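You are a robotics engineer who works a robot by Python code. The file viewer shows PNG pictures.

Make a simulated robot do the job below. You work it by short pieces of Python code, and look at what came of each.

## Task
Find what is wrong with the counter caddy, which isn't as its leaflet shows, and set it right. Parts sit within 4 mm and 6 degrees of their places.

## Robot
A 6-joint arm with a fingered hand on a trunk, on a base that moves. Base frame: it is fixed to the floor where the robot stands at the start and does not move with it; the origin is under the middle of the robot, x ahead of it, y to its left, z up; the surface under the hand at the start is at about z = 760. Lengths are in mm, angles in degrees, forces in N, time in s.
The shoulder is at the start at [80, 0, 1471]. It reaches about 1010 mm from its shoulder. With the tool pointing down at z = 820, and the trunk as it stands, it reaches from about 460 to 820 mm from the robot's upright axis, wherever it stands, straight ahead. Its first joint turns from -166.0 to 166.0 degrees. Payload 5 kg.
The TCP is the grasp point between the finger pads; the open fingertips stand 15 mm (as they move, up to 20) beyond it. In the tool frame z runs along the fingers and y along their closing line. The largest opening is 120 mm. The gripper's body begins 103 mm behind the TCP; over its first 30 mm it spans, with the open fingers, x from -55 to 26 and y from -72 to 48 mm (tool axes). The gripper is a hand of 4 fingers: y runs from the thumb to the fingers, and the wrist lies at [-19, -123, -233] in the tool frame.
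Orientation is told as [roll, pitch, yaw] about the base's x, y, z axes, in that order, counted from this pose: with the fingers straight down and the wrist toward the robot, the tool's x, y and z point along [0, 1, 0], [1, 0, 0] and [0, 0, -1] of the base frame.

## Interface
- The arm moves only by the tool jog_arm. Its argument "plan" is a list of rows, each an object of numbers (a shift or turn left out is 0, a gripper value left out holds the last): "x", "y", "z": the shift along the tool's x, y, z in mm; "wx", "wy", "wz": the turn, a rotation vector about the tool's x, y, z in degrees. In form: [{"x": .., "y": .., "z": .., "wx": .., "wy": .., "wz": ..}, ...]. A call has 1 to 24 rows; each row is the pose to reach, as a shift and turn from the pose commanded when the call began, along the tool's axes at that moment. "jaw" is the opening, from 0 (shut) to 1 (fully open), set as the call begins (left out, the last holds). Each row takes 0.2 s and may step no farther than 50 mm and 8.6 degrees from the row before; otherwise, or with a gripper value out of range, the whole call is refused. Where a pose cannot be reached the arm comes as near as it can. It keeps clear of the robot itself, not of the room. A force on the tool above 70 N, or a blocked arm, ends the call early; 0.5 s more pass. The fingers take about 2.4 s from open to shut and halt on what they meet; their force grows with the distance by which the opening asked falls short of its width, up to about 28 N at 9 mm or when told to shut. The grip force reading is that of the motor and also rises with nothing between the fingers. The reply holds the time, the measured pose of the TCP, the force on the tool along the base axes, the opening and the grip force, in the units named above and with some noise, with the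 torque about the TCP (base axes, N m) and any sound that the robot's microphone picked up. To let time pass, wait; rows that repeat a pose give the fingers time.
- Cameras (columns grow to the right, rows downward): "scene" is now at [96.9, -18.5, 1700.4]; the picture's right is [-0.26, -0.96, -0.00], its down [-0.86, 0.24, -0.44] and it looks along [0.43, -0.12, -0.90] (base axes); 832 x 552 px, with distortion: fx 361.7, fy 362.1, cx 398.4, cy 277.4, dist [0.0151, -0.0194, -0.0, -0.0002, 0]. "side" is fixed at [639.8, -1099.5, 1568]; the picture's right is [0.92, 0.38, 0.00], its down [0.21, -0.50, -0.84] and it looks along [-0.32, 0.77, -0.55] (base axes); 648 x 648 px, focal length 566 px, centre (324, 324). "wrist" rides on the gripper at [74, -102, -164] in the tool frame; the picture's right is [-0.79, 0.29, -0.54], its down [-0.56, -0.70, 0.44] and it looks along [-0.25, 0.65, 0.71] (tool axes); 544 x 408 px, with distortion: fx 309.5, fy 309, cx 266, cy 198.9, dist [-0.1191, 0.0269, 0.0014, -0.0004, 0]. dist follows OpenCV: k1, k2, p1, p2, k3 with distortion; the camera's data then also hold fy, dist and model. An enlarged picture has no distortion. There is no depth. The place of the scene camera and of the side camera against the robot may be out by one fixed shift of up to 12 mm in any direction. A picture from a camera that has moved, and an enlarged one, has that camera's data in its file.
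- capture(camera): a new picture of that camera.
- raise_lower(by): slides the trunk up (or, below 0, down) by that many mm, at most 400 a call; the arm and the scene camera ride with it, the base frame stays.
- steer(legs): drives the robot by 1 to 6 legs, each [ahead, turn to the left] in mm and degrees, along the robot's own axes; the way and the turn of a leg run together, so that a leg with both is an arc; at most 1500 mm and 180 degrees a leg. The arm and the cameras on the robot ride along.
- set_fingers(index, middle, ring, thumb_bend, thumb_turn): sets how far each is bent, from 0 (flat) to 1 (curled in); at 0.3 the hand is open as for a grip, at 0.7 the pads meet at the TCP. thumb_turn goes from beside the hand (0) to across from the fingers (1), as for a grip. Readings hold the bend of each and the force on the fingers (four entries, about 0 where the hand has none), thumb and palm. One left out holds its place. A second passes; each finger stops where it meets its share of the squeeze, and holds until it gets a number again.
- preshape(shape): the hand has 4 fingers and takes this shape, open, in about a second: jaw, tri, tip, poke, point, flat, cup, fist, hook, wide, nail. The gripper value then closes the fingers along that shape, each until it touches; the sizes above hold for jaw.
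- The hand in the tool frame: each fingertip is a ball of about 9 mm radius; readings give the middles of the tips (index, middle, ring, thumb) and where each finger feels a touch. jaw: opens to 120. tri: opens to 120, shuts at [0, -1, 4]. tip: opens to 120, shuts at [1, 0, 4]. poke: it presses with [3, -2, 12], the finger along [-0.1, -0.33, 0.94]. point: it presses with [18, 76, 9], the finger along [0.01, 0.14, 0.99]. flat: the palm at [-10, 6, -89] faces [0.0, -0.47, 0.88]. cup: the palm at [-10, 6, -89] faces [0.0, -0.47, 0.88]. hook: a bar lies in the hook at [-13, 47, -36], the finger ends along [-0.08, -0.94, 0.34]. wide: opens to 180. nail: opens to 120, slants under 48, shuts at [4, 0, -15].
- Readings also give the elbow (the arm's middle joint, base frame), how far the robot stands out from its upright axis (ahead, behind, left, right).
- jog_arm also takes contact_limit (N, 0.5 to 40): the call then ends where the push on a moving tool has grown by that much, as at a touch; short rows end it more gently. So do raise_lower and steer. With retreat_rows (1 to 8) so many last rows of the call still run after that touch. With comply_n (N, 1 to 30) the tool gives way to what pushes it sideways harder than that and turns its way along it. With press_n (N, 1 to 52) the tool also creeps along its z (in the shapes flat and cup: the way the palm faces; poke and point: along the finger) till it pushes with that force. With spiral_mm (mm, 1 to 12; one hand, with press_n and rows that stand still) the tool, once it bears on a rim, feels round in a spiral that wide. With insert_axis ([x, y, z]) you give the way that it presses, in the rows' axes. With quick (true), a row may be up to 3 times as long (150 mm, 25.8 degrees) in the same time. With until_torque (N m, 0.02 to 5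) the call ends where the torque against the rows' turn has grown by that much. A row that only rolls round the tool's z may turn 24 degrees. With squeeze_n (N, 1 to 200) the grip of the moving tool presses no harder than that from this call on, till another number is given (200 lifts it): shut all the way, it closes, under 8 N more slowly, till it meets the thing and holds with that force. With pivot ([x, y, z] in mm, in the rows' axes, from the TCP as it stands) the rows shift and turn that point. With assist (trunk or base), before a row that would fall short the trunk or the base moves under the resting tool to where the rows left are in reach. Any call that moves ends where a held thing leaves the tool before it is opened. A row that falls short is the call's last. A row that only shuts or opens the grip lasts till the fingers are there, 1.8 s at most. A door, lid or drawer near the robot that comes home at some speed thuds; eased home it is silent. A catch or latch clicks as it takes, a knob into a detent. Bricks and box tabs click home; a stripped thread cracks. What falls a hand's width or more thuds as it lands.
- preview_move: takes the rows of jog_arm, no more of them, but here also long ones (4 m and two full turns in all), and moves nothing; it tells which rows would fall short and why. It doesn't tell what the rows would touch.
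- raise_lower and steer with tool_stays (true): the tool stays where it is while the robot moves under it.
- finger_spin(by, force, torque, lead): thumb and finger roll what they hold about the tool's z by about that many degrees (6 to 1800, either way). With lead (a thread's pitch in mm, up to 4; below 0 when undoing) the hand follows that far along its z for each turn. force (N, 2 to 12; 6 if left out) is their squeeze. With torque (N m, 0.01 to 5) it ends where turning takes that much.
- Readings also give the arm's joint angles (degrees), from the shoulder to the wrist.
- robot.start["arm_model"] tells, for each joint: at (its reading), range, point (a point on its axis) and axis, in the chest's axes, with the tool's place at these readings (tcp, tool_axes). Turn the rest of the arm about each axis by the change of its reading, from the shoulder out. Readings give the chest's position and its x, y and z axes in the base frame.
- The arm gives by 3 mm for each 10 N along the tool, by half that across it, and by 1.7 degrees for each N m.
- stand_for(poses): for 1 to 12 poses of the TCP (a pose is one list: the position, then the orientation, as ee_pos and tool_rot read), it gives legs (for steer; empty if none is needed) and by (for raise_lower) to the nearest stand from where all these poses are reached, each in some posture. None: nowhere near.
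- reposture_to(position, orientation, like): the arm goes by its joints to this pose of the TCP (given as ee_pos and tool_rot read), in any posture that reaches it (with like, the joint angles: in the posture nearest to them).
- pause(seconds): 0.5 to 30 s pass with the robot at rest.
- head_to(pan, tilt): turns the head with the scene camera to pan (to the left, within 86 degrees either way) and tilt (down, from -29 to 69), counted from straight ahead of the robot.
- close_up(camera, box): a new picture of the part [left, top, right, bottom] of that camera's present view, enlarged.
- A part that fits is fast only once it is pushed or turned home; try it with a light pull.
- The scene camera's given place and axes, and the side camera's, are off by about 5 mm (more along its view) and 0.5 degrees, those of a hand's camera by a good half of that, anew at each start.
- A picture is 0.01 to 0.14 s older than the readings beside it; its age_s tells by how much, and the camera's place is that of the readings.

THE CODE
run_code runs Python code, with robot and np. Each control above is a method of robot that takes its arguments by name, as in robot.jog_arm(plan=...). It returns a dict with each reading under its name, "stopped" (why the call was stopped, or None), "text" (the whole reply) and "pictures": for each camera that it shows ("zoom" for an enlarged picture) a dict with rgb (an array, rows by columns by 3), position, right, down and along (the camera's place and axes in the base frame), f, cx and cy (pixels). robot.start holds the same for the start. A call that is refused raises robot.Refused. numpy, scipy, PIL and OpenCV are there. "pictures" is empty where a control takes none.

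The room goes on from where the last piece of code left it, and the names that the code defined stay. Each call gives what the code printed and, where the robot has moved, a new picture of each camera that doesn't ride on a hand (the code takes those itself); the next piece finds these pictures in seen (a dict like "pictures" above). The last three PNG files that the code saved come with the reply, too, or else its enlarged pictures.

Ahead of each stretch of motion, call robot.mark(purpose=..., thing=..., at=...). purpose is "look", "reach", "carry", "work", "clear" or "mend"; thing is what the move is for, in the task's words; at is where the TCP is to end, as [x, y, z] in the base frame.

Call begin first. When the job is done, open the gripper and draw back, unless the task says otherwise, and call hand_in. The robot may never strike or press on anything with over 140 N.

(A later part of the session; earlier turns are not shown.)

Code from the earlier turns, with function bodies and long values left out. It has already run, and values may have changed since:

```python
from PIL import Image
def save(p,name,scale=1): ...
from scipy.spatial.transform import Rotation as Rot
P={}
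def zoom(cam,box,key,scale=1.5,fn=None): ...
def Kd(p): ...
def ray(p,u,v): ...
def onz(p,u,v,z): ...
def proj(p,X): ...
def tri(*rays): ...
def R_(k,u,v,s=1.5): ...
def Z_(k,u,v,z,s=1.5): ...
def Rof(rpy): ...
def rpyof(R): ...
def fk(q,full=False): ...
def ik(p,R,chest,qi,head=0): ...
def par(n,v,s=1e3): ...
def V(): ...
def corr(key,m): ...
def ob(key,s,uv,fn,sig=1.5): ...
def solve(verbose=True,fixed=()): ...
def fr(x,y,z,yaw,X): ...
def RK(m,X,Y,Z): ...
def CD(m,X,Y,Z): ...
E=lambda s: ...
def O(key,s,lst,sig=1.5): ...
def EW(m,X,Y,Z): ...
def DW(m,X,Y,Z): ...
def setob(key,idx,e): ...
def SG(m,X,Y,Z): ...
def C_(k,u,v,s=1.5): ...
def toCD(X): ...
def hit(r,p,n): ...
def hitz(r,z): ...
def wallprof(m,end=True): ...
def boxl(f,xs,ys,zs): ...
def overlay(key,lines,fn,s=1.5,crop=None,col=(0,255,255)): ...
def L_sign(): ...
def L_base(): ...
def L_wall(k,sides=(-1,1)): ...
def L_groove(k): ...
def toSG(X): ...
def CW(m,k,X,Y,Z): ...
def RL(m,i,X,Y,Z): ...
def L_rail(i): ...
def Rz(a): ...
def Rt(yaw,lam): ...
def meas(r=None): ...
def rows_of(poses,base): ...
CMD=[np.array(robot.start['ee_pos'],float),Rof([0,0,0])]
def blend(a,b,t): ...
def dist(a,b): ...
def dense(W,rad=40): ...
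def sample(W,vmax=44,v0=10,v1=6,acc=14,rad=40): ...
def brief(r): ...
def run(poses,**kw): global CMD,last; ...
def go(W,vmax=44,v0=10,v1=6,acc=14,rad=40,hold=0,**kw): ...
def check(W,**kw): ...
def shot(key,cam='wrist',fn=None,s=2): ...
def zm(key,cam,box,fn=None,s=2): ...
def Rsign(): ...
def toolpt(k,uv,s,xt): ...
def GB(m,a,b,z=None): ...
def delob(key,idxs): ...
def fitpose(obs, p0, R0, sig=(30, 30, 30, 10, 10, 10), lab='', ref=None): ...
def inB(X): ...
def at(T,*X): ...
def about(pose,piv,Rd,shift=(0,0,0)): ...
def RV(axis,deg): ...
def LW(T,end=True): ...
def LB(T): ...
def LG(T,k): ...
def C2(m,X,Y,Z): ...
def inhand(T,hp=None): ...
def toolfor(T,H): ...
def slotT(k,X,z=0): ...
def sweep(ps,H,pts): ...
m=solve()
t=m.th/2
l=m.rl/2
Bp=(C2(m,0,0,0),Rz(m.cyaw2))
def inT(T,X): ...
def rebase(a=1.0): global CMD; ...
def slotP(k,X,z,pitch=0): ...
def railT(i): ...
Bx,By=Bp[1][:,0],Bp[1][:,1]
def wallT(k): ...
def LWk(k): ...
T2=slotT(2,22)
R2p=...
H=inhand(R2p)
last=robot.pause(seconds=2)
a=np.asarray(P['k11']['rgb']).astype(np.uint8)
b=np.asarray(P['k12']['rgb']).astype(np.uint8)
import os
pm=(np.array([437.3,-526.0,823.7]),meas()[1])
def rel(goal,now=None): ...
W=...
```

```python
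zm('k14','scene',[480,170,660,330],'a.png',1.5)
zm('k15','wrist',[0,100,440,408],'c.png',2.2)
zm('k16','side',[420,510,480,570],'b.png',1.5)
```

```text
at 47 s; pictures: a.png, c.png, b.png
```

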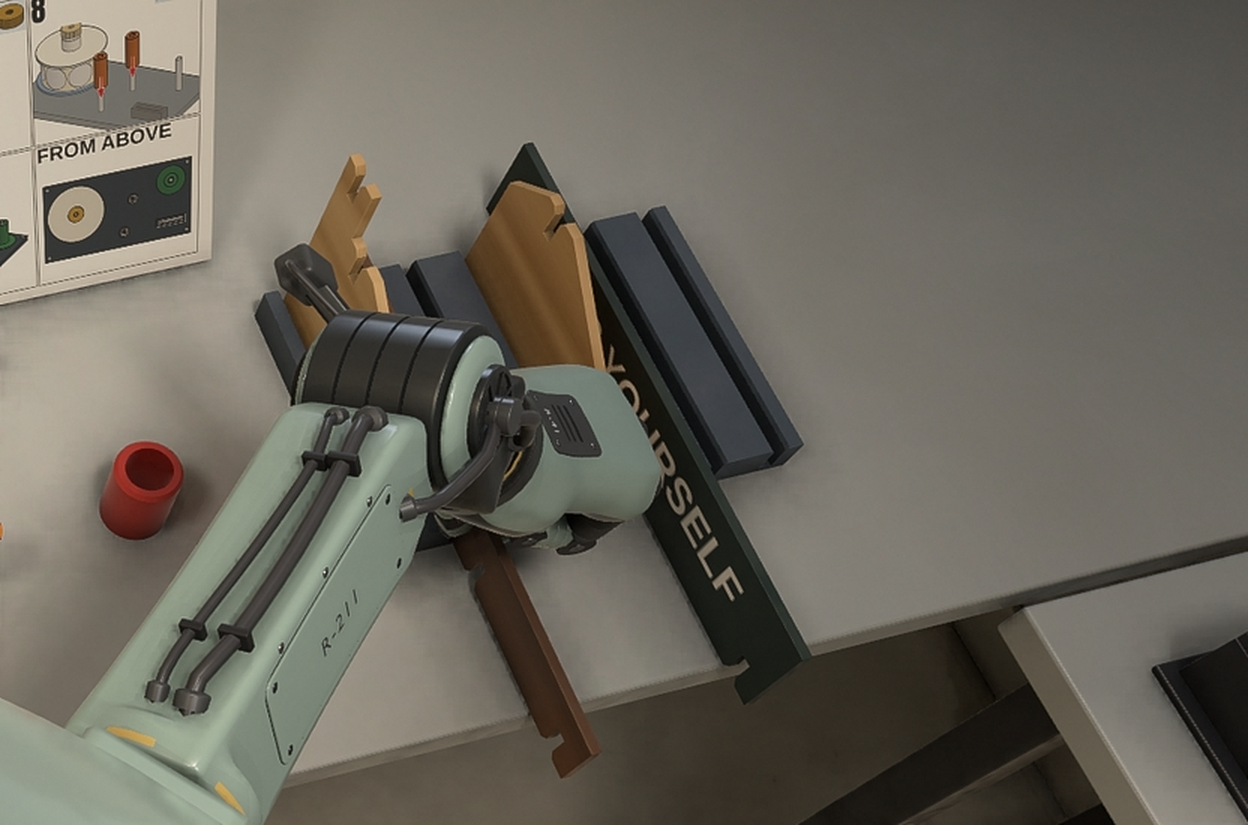

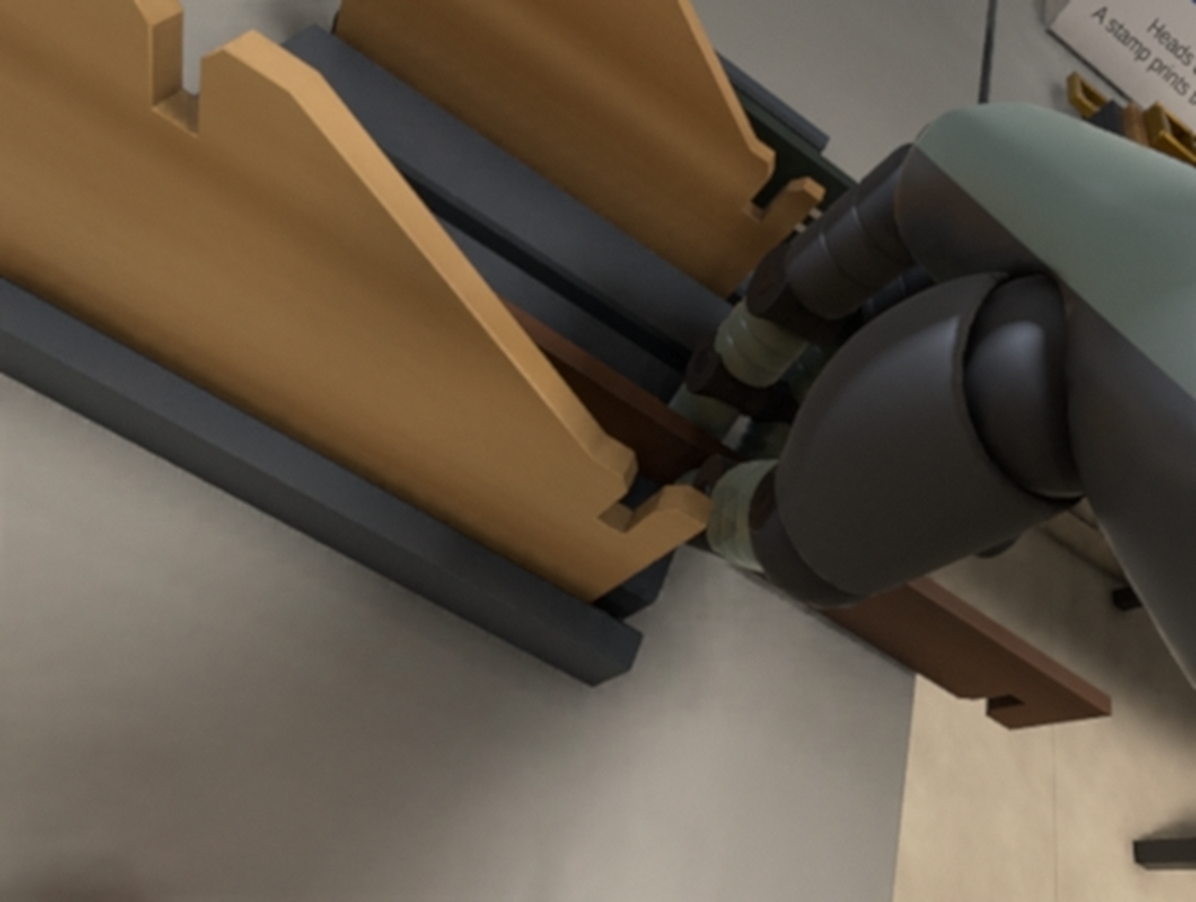

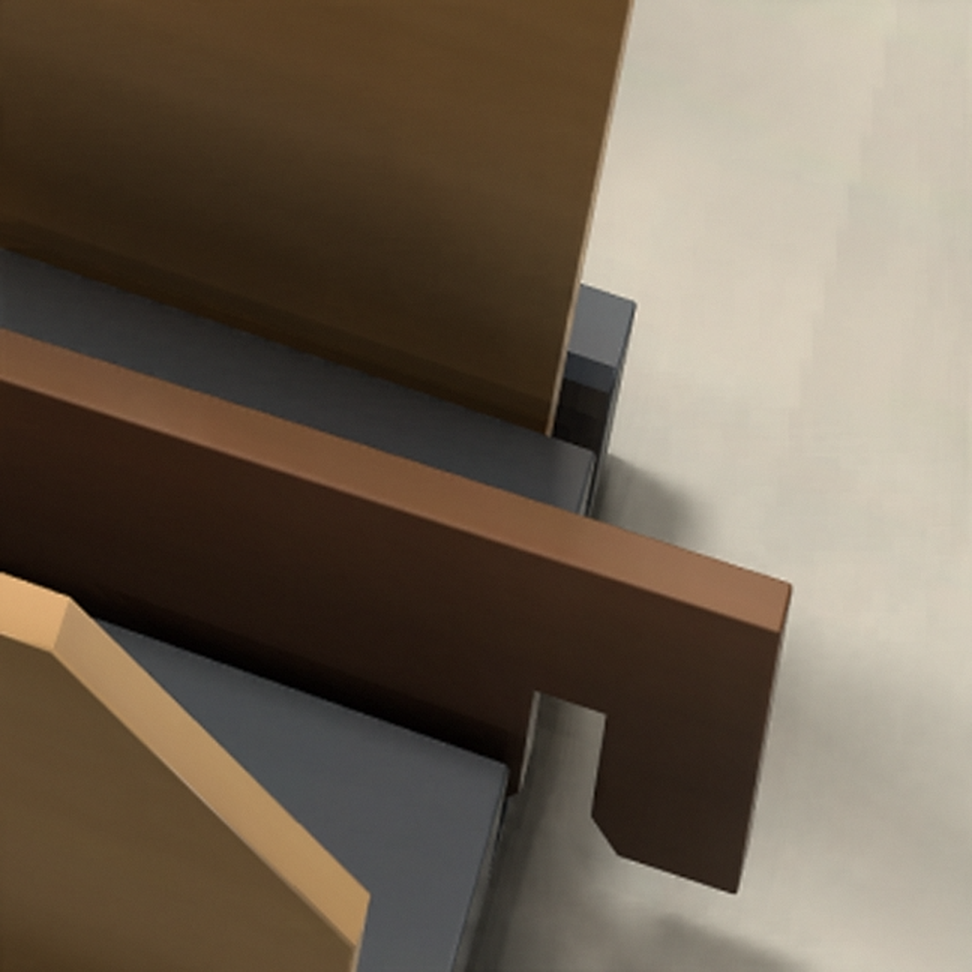

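```python
R2p=fitpose([('k14',1.5,(594,755),(-t,-l,m.rh)),('k14',1.5,(602,752),(t,-l,m.rh)),('k14',1.5,(561,778),(-t,-l,0)),
 ('k13',1.5,(13,290),(t,-l,m.rh)),('k13',1.5,(20,356),(t,-l,0)),('k16',1.5,(781,633),(t,l,m.rh),3),('k16',1.5,(792,585),(-t,l,m.rh),3),('k16',1.5,(736,894),(t,l,0),3),
 ('k15',2.2,(1111,715),(-t,-l,m.rh),3),('k15',2.2,(1110,698),(t,-l,m.rh),3),('k15',2.2,(1009,729),(-t,-l,0),3)],*slotP(2,22,3,2),sig=(5,1.5,10,5,5,.5),lab='rail',ref=T2[1])
print('bottom edge in slot frame',[inT(T2,at(R2p,0,y,0)) for y in (-l,-22,0,147,l)],'rack top',m.rH-m.rf)
H2=inhand(R2p); print('in hand',H2[0],Rot.from_matrix(Rt(0,1)@H2[1]).as_euler('xyz',degrees=True),'TCP in rail',-H2[1].T@H2[0])
```

```text
rail p [ 466.  -526.9  769. ] rot xyz [-0.23, -1.87, 0.11] sd [0.25, 0.74, 1.08, 0.57, 0.33, 0.26] res [0.8, 0.5, 0.4, 1.1, 1.4, 0.2, 0.3, 0.9, 0.9, 0.5, 1.0]
bottom edge in slot frame [array([   1. , -164.9,   -2.5]), array([  0.7, -19.4,   2.3]), array([0.7, 2.6, 3. ]), array([  0.4, 149.5,   7.8]), array([  0.3, 170.1,   8.5])] rack top 18.10461953494331
in hand [24.3 -0.4 33.4] [ 0.   2.9 -1.1] TCP in rail [ -0.8 -24.9  32.9]
at 47 s; pictures: none, as the robot has not moved
```

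```python
c=tuple(CMD)
robot.mark(purpose='clear',thing='back rail of the counter caddy',at=(c[0]+[0,0,70]).tolist())
run([c],jaw=0.14)
go([(c[0]+[-3,0,70],c[1])],v0=10,v1=25,acc=10)
rebase(.6)
c=tuple(CMD)
Rb=RV(By,5)@Bp[1]@Rt(0,-4); pb=at(Bp,-14.4,-84,95.5); pre=pb+[0,0,42]
robot.mark(purpose='reach',thing='sugar box in the counter caddy',at=pb.tolist())
W=[(c[0]+[0,25,90],blend(c,(pre,Rb),.1)[1],60),([470,-230,975],blend(c,(pre,Rb),.8)[1],120),(pre+[0,-5,45],Rb,40),(pre,Rb)]
r=go(W,v0=22,jaw=0.8); print(r['fingertips'],r['opening'])
zm('u1','side',[388,275,528,415],'a.png',2)
zm('u2','wrist',[0,100,440,408],'b.png',2.2)
zm('u3','scene',[480,170,660,330],'c.png',1.5)
```

```text
t 49.2 stop None p [ 439.8 -525.7  801.4] err [-1.9 -0.4  2.9] [-0.06, 0.11, -0.03] F [0.5, -0.4, 2.6] M [0.06, 0.01, -0.02] open 19.6 grip 0.1 ff [0.0, 0.0, 0.1, 0.0, 2.4, 0.0] chest [0.2, -0.5, 1470.6] {}
t 50.4 stop None p [ 437.5 -524.9  869.5] err [-1.2  0.4  1. ] [-0.06, 0.11, -0.03] F [-0.3, 0.6, 0.6] M [0.02, -0.01, 0.02] open 16.3 grip 0.0 ff [0.0, 0.0, 0.0, 0.0, 0.0, 0.0] chest [0.1, -0.5, 1470.6] {}
t 53.9 stop None p [ 486.2 -107.8  900.4] err [-1.   0.6  0.7] [0.01, 0.2, -0.28] F [-0.2, 0.7, 0.2] M [-0.04, 0.05, 0.06] open 97.8 grip 0.0 ff [0.0, 0.0, 0.0, 0.0, 0.0, 0.1] chest [0.4, -0.5, 1470.6] {}
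[[11.9, 56.4, 4.9], [-11.0, 56.8, 5.1], [-33.2, -8.5, -65.1], [-0.3, -58.5, 4.1]] 97.8
at 54 s; pictures: scene, side, a.png, b.png, c.png
```

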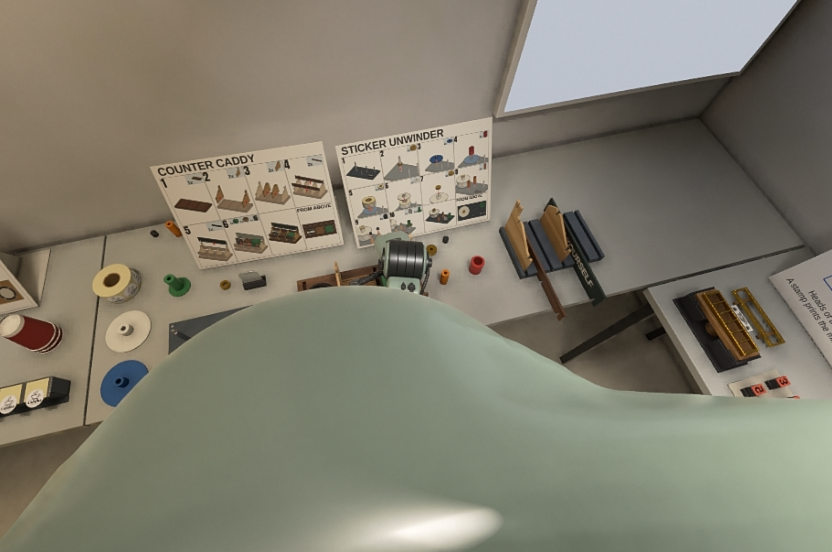

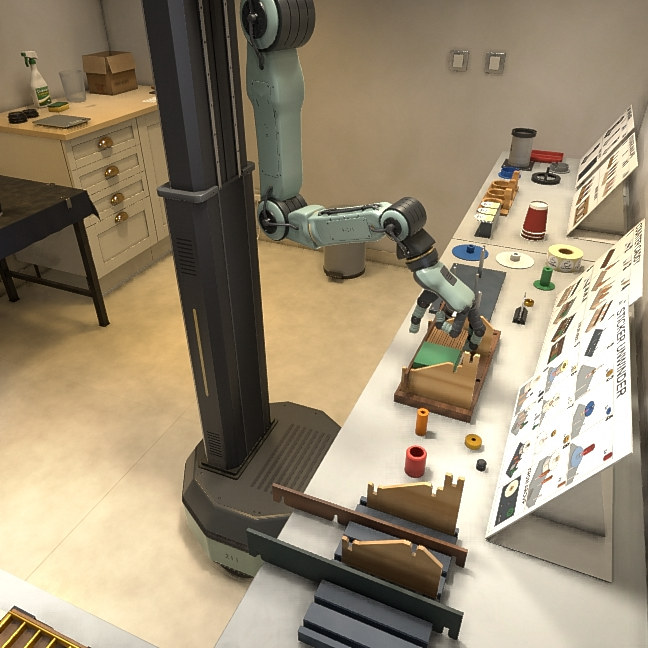

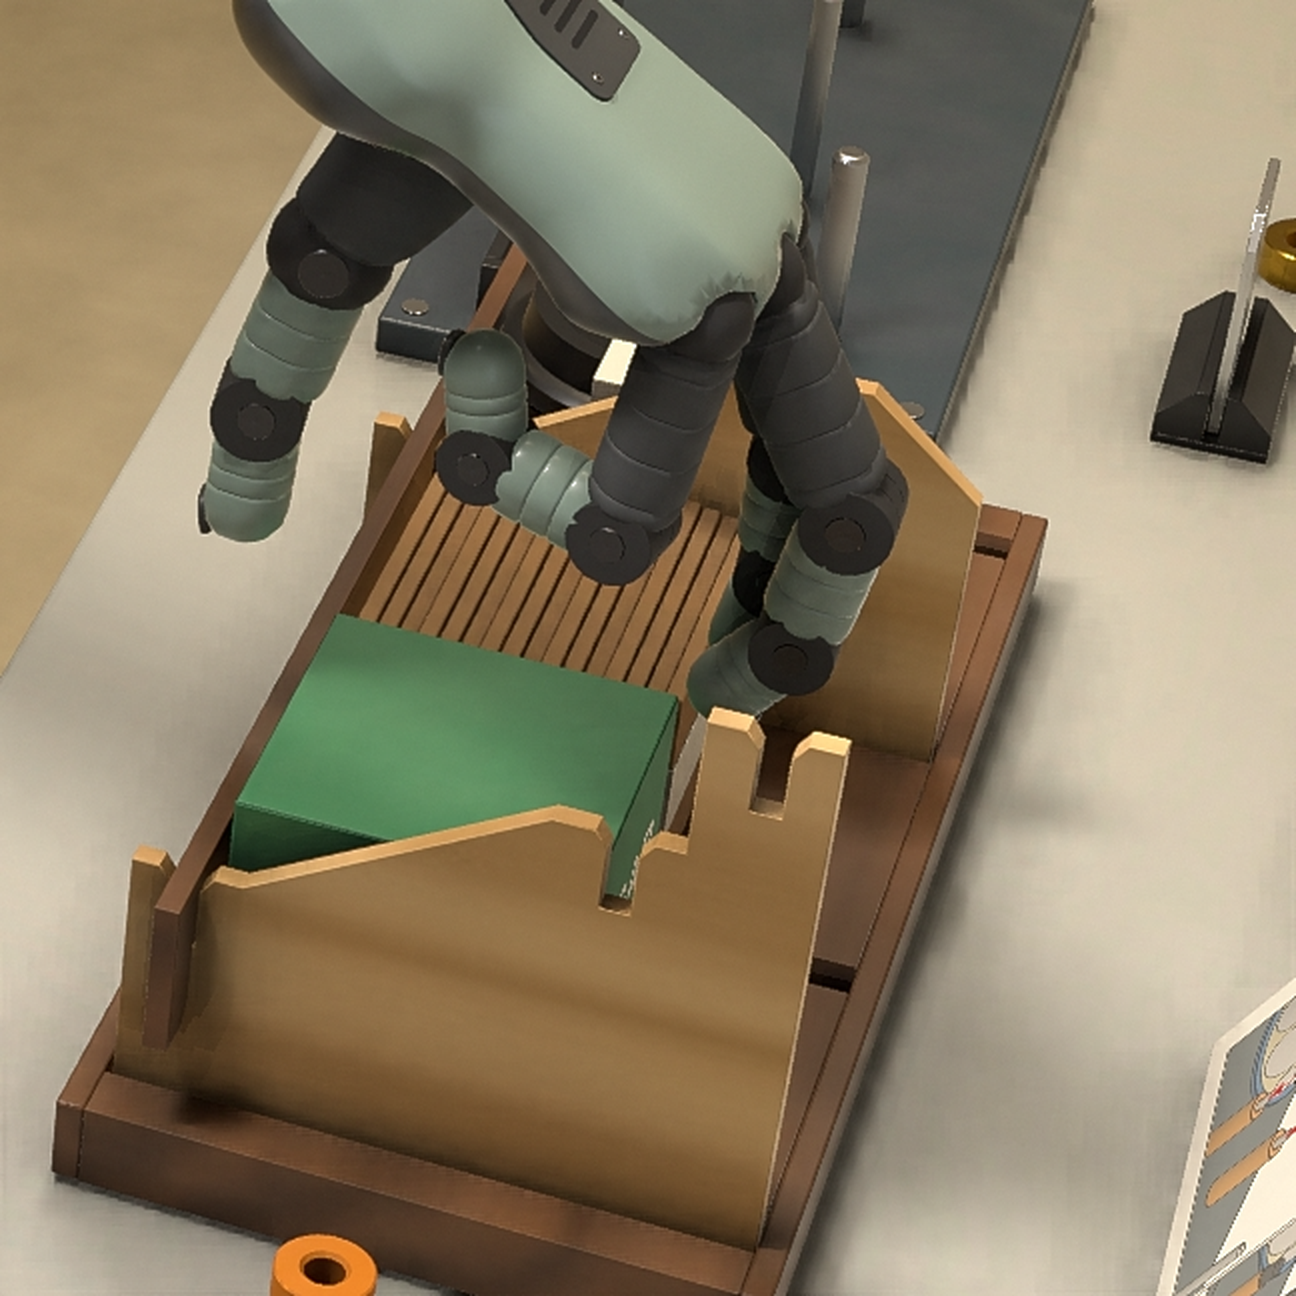

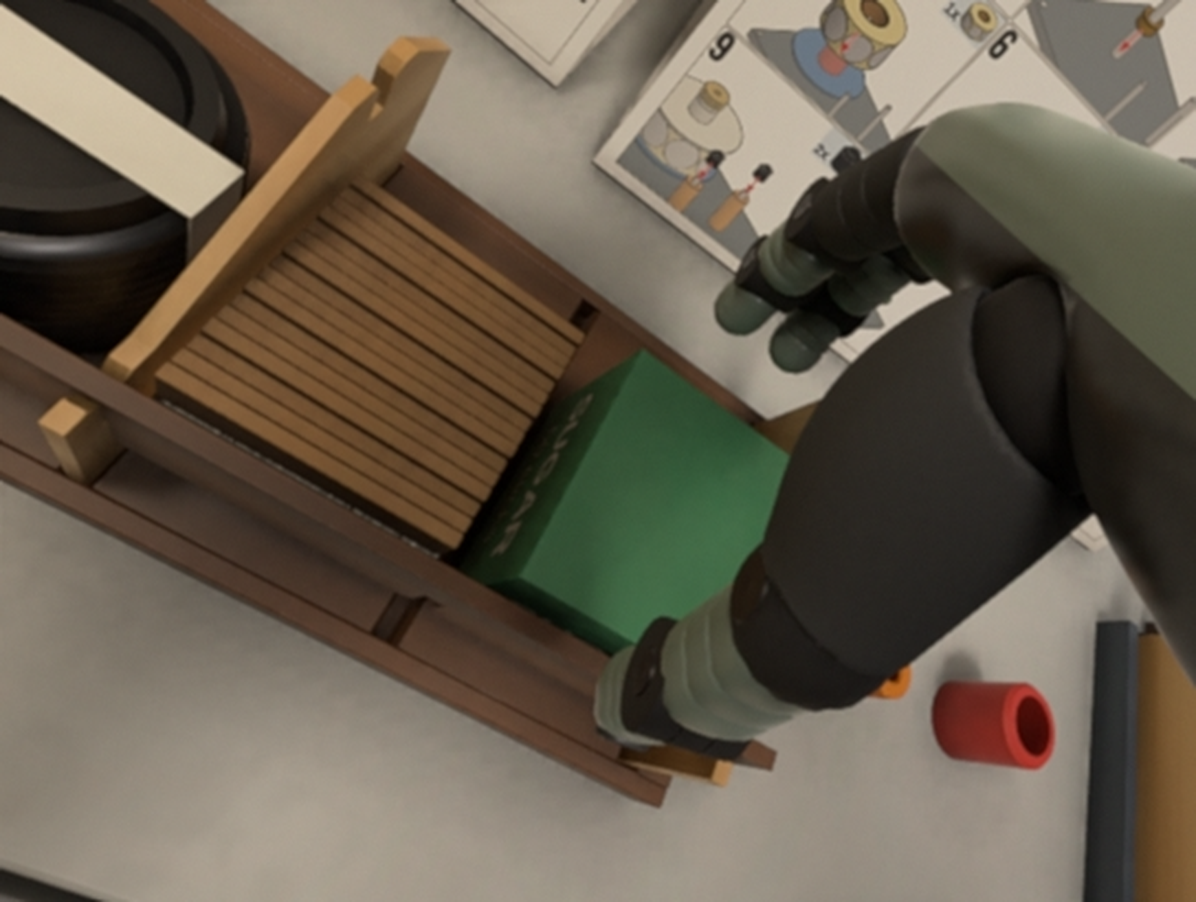

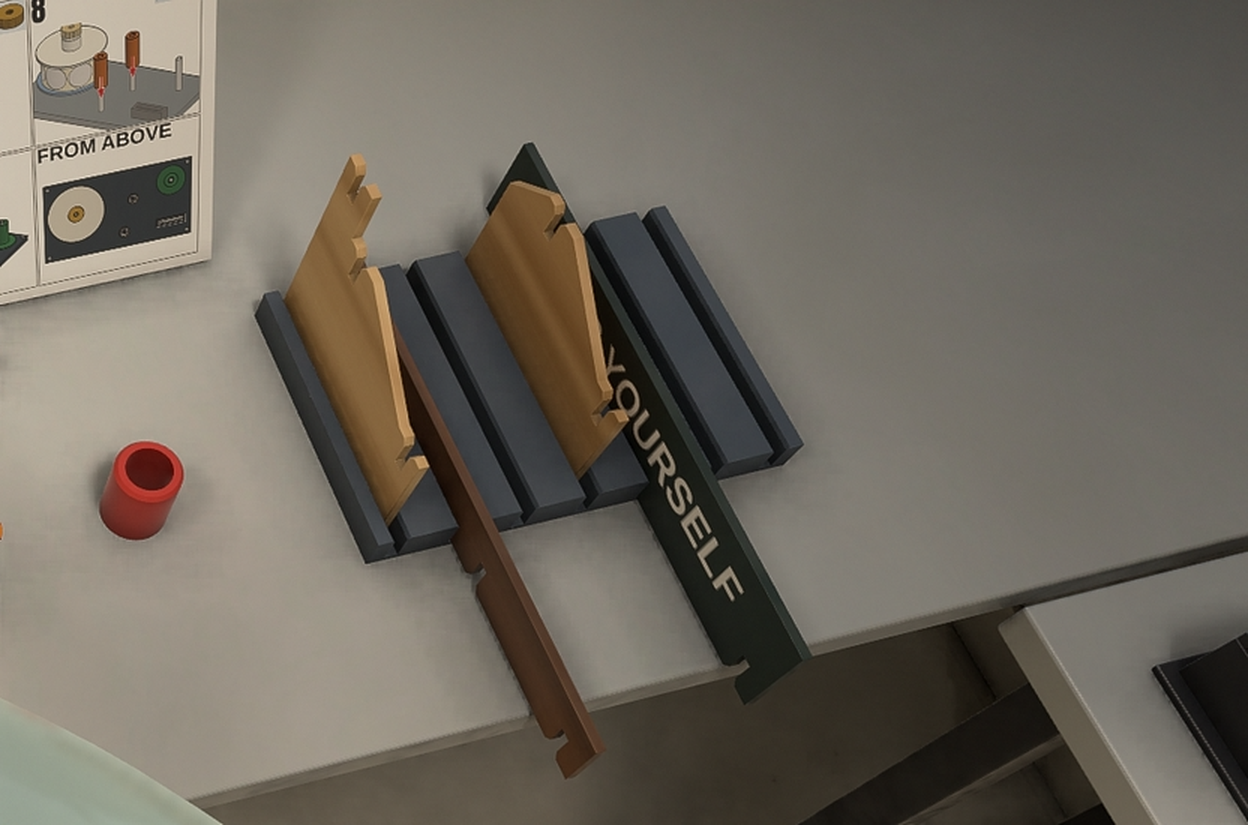

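```python
O('u2',2.2,[((660,807),'C2(m,-m.bD/2,-m.bL/2,m.bH)'),((371,633),'C2(m,-m.gx,-.5*m.sp+m.gc,m.bH)'),((395,646),'C2(m,-m.gx,-.5*m.sp-m.gc,m.bH)'),((584,298),'C2(m,m.gx,-.5*m.sp+m.gc,m.bH)'),((601,311),'C2(m,m.gx,-.5*m.sp-m.gc,m.bH)')],3)
for n,v in dict(gX2=-14,gY2=-100,gYaw2=0,sX2=-14,sY2=0,sYaw2=0,stW=88,stD=79,stZ=85).items(): par(n,v)
def GB2(m,a,b): return C2(m,*fr(m.gX2,m.gY2,0,m.gYaw2,(a*m.gD/2,b*m.gW/2,m.gZ)))
def ST2(m,a,b): return C2(m,*fr(m.sX2,m.sY2,0,m.sYaw2,(a*m.stD/2,b*m.stW/2,m.stZ)))
O('u2',2.2,[((643,349),'GB2(m,1,1)'),((519,580),'GB2(m,-1,1)'),((585,336),'ST2(m,1,-1)'),((457,549),'ST2(m,-1,-1)'),((156,375),'ST2(m,-1,1)')],3)
O('u1',2,[((337,614),'GB2(m,-1,1)'),((679,696),'GB2(m,1,1)'),((235,802),'GB2(m,-1,-1)')],2)
O('b2',2.2,[((716,568),'ST2(m,1,-1)'),((604,871),'ST2(m,-1,-1)'),((268,725),'ST2(m,-1,1)'),((778,585),'GB2(m,1,1)'),((990,690),'GB2(m,1,-1)')],3)
O('g15',2,[((549,92),'ST2(m,-1,1)')],3)
p,R=meas()
for uv,tp in [((247,503),[-0.3,-58.5,4.1])]:
    X=p+R@np.array(tp); ob('u1',2,uv,(lambda X:lambda m:X)(X),5)
m=solve()
t=m.th/2; w=m.wL/2; l=m.rl/2; Bp=(C2(m,0,0,0),Rz(m.cyaw2)); Bx,By=Bp[1][:,0],Bp[1][:,1]
RT=railT(0)
R1p=fitpose([('u2',2.2,(771,771),(-t,-l,m.rh)),('u2',2.2,(775,752),(t,-l,m.rh)),('u1',2,(157,908),(-t,-l,m.rh)),('u1',2,(181,914),(t,-l,m.rh)),('u1',2,(142,1042),(-t,-l,0)),('u1',2,(166,1048),(t,-l,0)),('b1',2,(353,426),(-t,l,m.rh)),('b1',2,(376,431),(t,l,m.rh))],*RT,sig=(2,3,1,.3,2,.5),lab='front rail',ref=RT[1])
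print('offset',inT(RT,R1p[0]),'top',inB(at(R1p,0,-80,m.rh)))
```

```text
b2 5 rms 1.5 []
c2 10 rms 0.9 []
c3 14 rms 0.5 []
g11 4 rms 1.1 []
g12 2 rms 2.2 []
g13 5 rms 0.7 []
g15 1 rms 0.7 []
g3 4 rms 0.4 []
g5 5 rms 0.9 []
g6 5 rms 1.9 []
g9 3 rms 0.8 []
h1 2 rms 1.2 []
h2 4 rms 1.1 []
k3 9 rms 1.4 []
r1 5 rms 0.8 []
r3 24 rms 0.5 []
r4 16 rms 0.9 []
r5 43 rms 0.8 []
s2 7 rms 1.2 []
s3 26 rms 0.9 []
u1 4 rms 1.2 []
u2 10 rms 1.0 []
w0 1 rms 2.1 []
w1a 5 rms 1.0 []
w1b 10 rms 1.9 [(np.int64(6), [0.5, -4.5])]
side_t0 -1.84(2.9), side_w0 -0.05(0.1), side_t1 0.14(2.8), side_w1 -0.08(0.1), side_t2 -1.92(3.3), side_w2 0.24(0.1), scene_t0 0.15(2.8), scene_w0 -0.21(0.1), scene_t1 0.56(2.9), scene_w1 -0.21(0.1), scene_t2 2.82(3.1), scene_w2 -0.13(0.1), wrist_t0 2.45(1.1), wrist_w0 0.18(0.1), wrist_t1 -0.50(0.9), wrist_w1 -0.44(0.2), wrist_t2 -3.11(0.8), wrist_w2 -0.01(0.1), sh0 -2.16(2.8), sh1 -2.53(2.8), sh2 -1.60(3.0), tz 761.78(1.0), rx 441.72(0.6), ry -487.21(0.6), ryaw -0.98(0.1), rL 168.76(0.3), rH 22.03(0.4), rp 37.88(0.1), re 13.88(0.2), rw 7.47(0.4), rc 1.61(0.2), rf 3.93(0.5), cx 499.99(0.7), cy -22.47(0.9), cyaw -0.59(0.1), bL 338.68(0.7), bD 164.15(0.4), bH 21.76(0.3), wL 149.41(0.3), th 5.61(0.1), h1 73.26(0.4), h2 113.33(0.5), h3 148.05(0.5), n1 -61.85(0.2), n2 32.96(0.1), n3 60.88(0.2), nw 6.78(0.2), nd 19.78(0.2), xs -48.71(0.2), xe 17.16(0.2), xt 46.04(0.2), eX 89.42(0.2), eY -0.32(0.3), eT -0.08(0.2), dX 89.43(0.2), dY -0.10(0.3), dT -0.17(0.3), bf 9.91(0.5), sp 99.69(0.2), rl 334.94(0.7), rh 39.27(0.3), rz1 43.98(0.8), rz2 84.09(0.4), sh_ 61.24(0.4), sz 119.12(0.5), sT -5.45(0.1), sYaw -4.23(0.1), hb 88.08(0.5), sLean -2.42(0.2), sX 1.20(0.3), sY 4.30(0.4), lean 2.57(0.2), ry1 2.14(1.0), ry2 3.58(0.4), gx 75.33(0.2), gc 5.08(0.2), gX -14.42(0.3), gY -100.55(0.5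), gZ 96.33(0.5), gW 81.11(0.5), gD 81.16(0.4), gYaw -0.50(0.3), cx2 504.13(0.7), cy2 -24.26(0.9), cyaw2 -2.12(0.1), e1 45.46(0.8), e2 -26.46(0.8), gX2 -14.18(0.3), gY2 -99.34(0.6), gYaw2 0.51(0.4), sX2 -14.05(0.5), sY2 1.06(0.5), sYaw2 0.45(0.4), stW 86.00(0.8), stD 78.50(0.9), stZ 83.03(0.9)
front rail p [441.9 -21.2 804.9] rot xyz [0.07, 0.9, 0.26] sd [0.38, 0.37, 0.31, 0.09, 0.56, 0.07] res [0.4, 0.6, 0.7, 0.4, 0.3, 0.7, 0.4, 0.2]
offset [-0.5  0.8 -0.9] top [-61.4 -79.2  82.3]
at 54 s; pictures: none, as the robot has not moved
```

```python
rebase(.6)
Rb=RV(By,3.5)@Bp[1]@Rt(0,-4); pb=at(Bp,-13.3,-84,94.8)
robot.mark(purpose='reach',thing='sugar box in the counter caddy',at=pb.tolist())
r=go([(pb+[0,0,10],Rb,5),(pb,Rb)],vmax=16,acc=6,v1=3)
if abs(r['wrist_force'][2])<3:
    r=run([tuple(CMD)]*2,jaw=0,squeeze_n=8); print(r.get('mean force'),r['fingertips'],r.get('touch'))
zm('u4','side',[388,295,523,430],'a.png',2)
```

```text
t 55.1 stop None p [ 487.4 -107.8  857.2] err [-0.3 -0.1  0.6] [0.3, -0.11, -0.1] F [0.7, -0.4, -0.6] M [-0.04, -0.02, 0.01] open 97.8 grip 0.1 ff [0.0, 0.1, 0.0, 0.0, 0.0, 0.1] chest [0.5, -0.5, 1470.6] {}
t 57.0 stop None p [ 487.3 -107.6  857.1] err [-0.4  0.1  0.5] [0.3, -0.11, -0.1] F [-0.3, 0.1, -0.6] M [0.02, 0.03, 0.01] open 77.1 grip 7.8 ff [3.1, 4.7, 0.0, 0.0, 7.4, 0.0] chest [0.4, -0.4, 1470.6] {}
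[0.02, 0.11, 0.13] [[11.3, 47.0, 5.2], [-11.3, 46.4, 3.0], [-33.2, -7.9, -72.9], [0.2, -48.9, 4.1]] [[10.2, 40.0, 4.7], [-11.8, 40.3, 5.0], None, [0.1, -42.0, 2.0]]
at 57 s; pictures: scene, side, a.png
```

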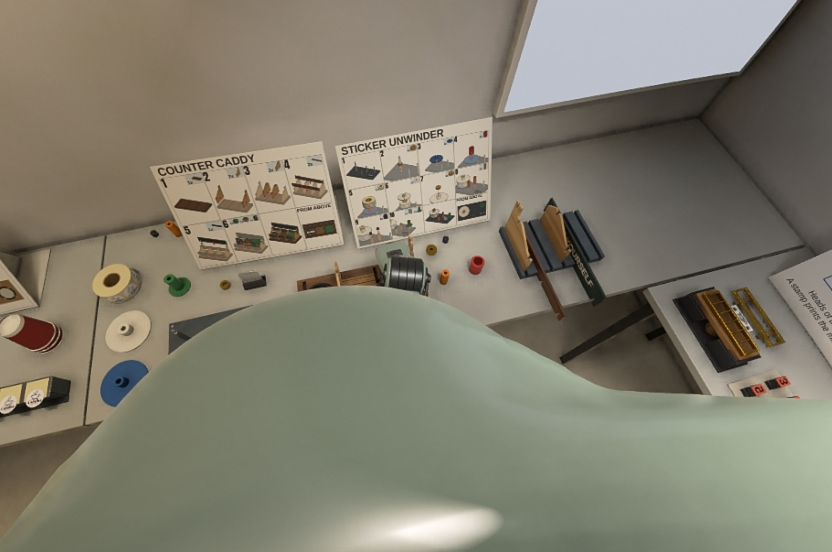

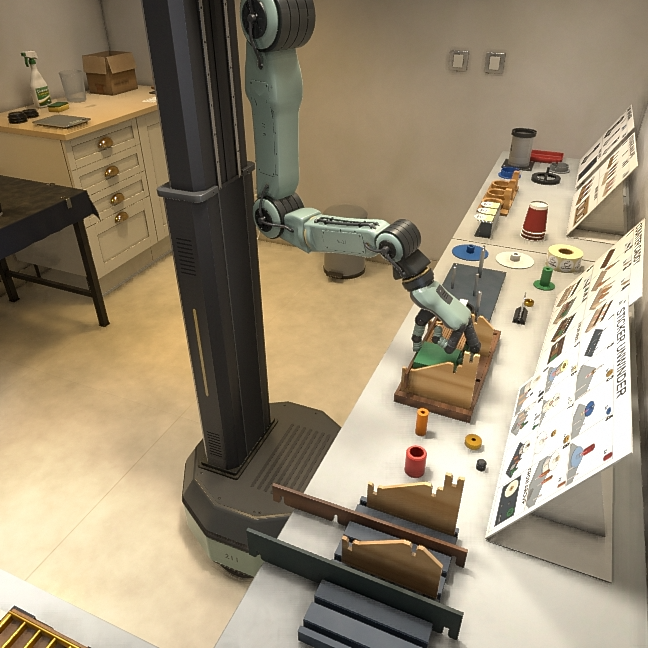

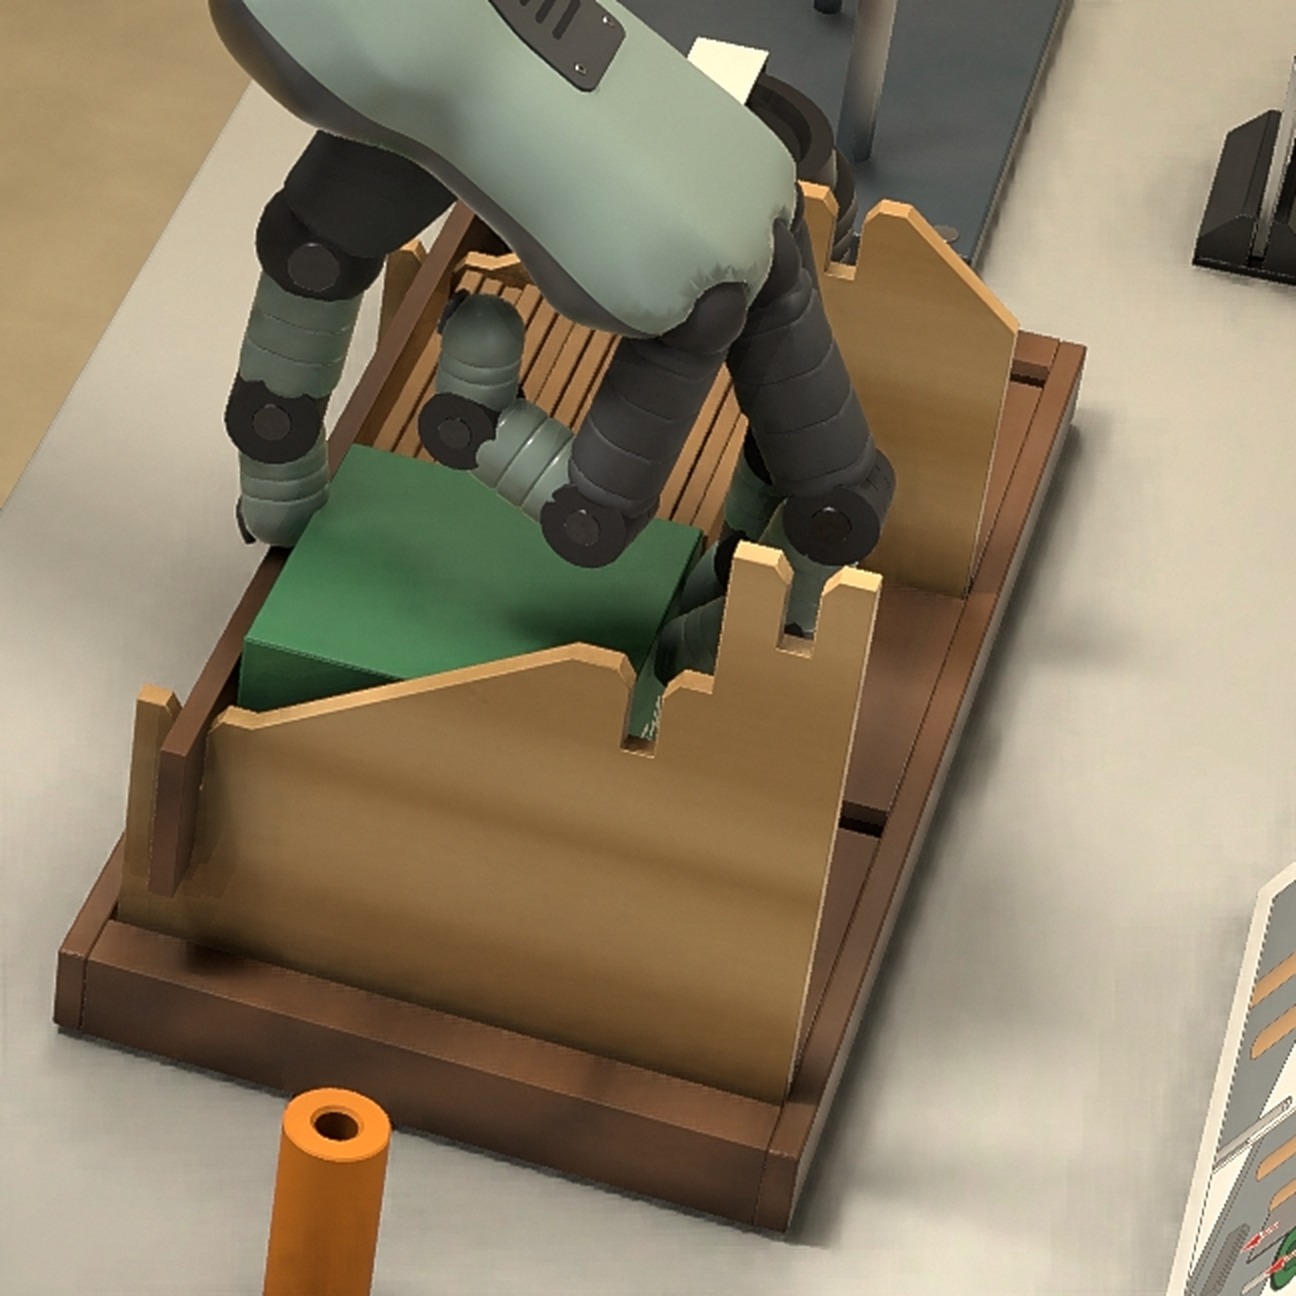

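```python
c=tuple(CMD); BOX_GRIP=meas()
robot.mark(purpose='carry',thing='sugar box in the counter caddy',at=(c[0]+52*Bx).tolist())
r=go([(c[0]+8*Bx+[0,0,1],c[1],5),(c[0]+44*Bx+[0,0,1],c[1],5),(c[0]+52*Bx+[0,0,-0.3],c[1])],vmax=9,v0=4,v1=3,acc=3,contact_limit=6)
BOX_END=meas()
if not r['stopped']:
    c=tuple(CMD)
    robot.mark(purpose='clear',thing='sugar box in the counter caddy',at=(c[0]+[0,0,35]).tolist())
    go([(c[0]+[0,0,1],c[1],0),(c[0]+[0,0,36],c[1])],v0=1,acc=9,v1=14,jaw=0.8)
    Rg=Rz(m.cyaw2+.15)@Rt(0,1); pg=at(Bp,-61.2,-79,82.7-5.5); pre=pg+[0,0,40]
    robot.mark(purpose='reach',thing='front rail of the counter caddy',at=pg.tolist())
    r=go([(pre+25*Bx+[0,0,18],Rg,30),(pre,Rg)],vmax=14,v0=12,v1=5,acc=4,jaw=0.15); print(r['fingertips'])
zm('u5','side',[380,290,520,430],'a.png',2)
zm('u6','wrist',[0,100,440,408],'b.png',2.2)
```

```text
t 59.5 stop None p [ 538.2 -110.   856.9] err [-1.5 -0.4  0.6] [0.1, -0.0, -0.09] F [-4.5, 0.0, 1.4] M [-0.03, 0.13, -0.05] open 76.6 grip 8.2 ff [1.8, 2.9, 0.0, 0.0, 9.0, 0.0] chest [-1.2, 0.1, 1470.9] {}
t 62.6 stop None p [ 539.2 -109.6  893.2] err [-0.5  0.   0.9] [-0.01, -0.2, -0.08] F [-0.8, -0.1, 0.3] M [0.02, 0.03, 0.01] open 96.0 grip 0.0 ff [0.0, 0.0, 0.0, 0.0, 0.0, 0.0] chest [-0.0, 0.1, 1471.0] {}
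t 64.8 stop None p [ 440.6 -102.1  880.1] err [ 0.5 -1.2  1.1] [0.0, 0.1, 0.27] F [-0.3, -0.9, -0.9] M [-0.04, 0.02, 0.01] open 20.8 grip 6.1 ff [0.0, 0.0, 0.1, 0.0, 0.0, 0.0] chest [-0.0, 0.1, 1471.0] {}
[[10.8, 17.0, 4.9], [-12.0, 17.1, 4.1], [-33.4, -8.5, -66.1], [0.4, -20.1, 2.8]]
at 65 s; pictures: scene, side, a.png, b.png
```

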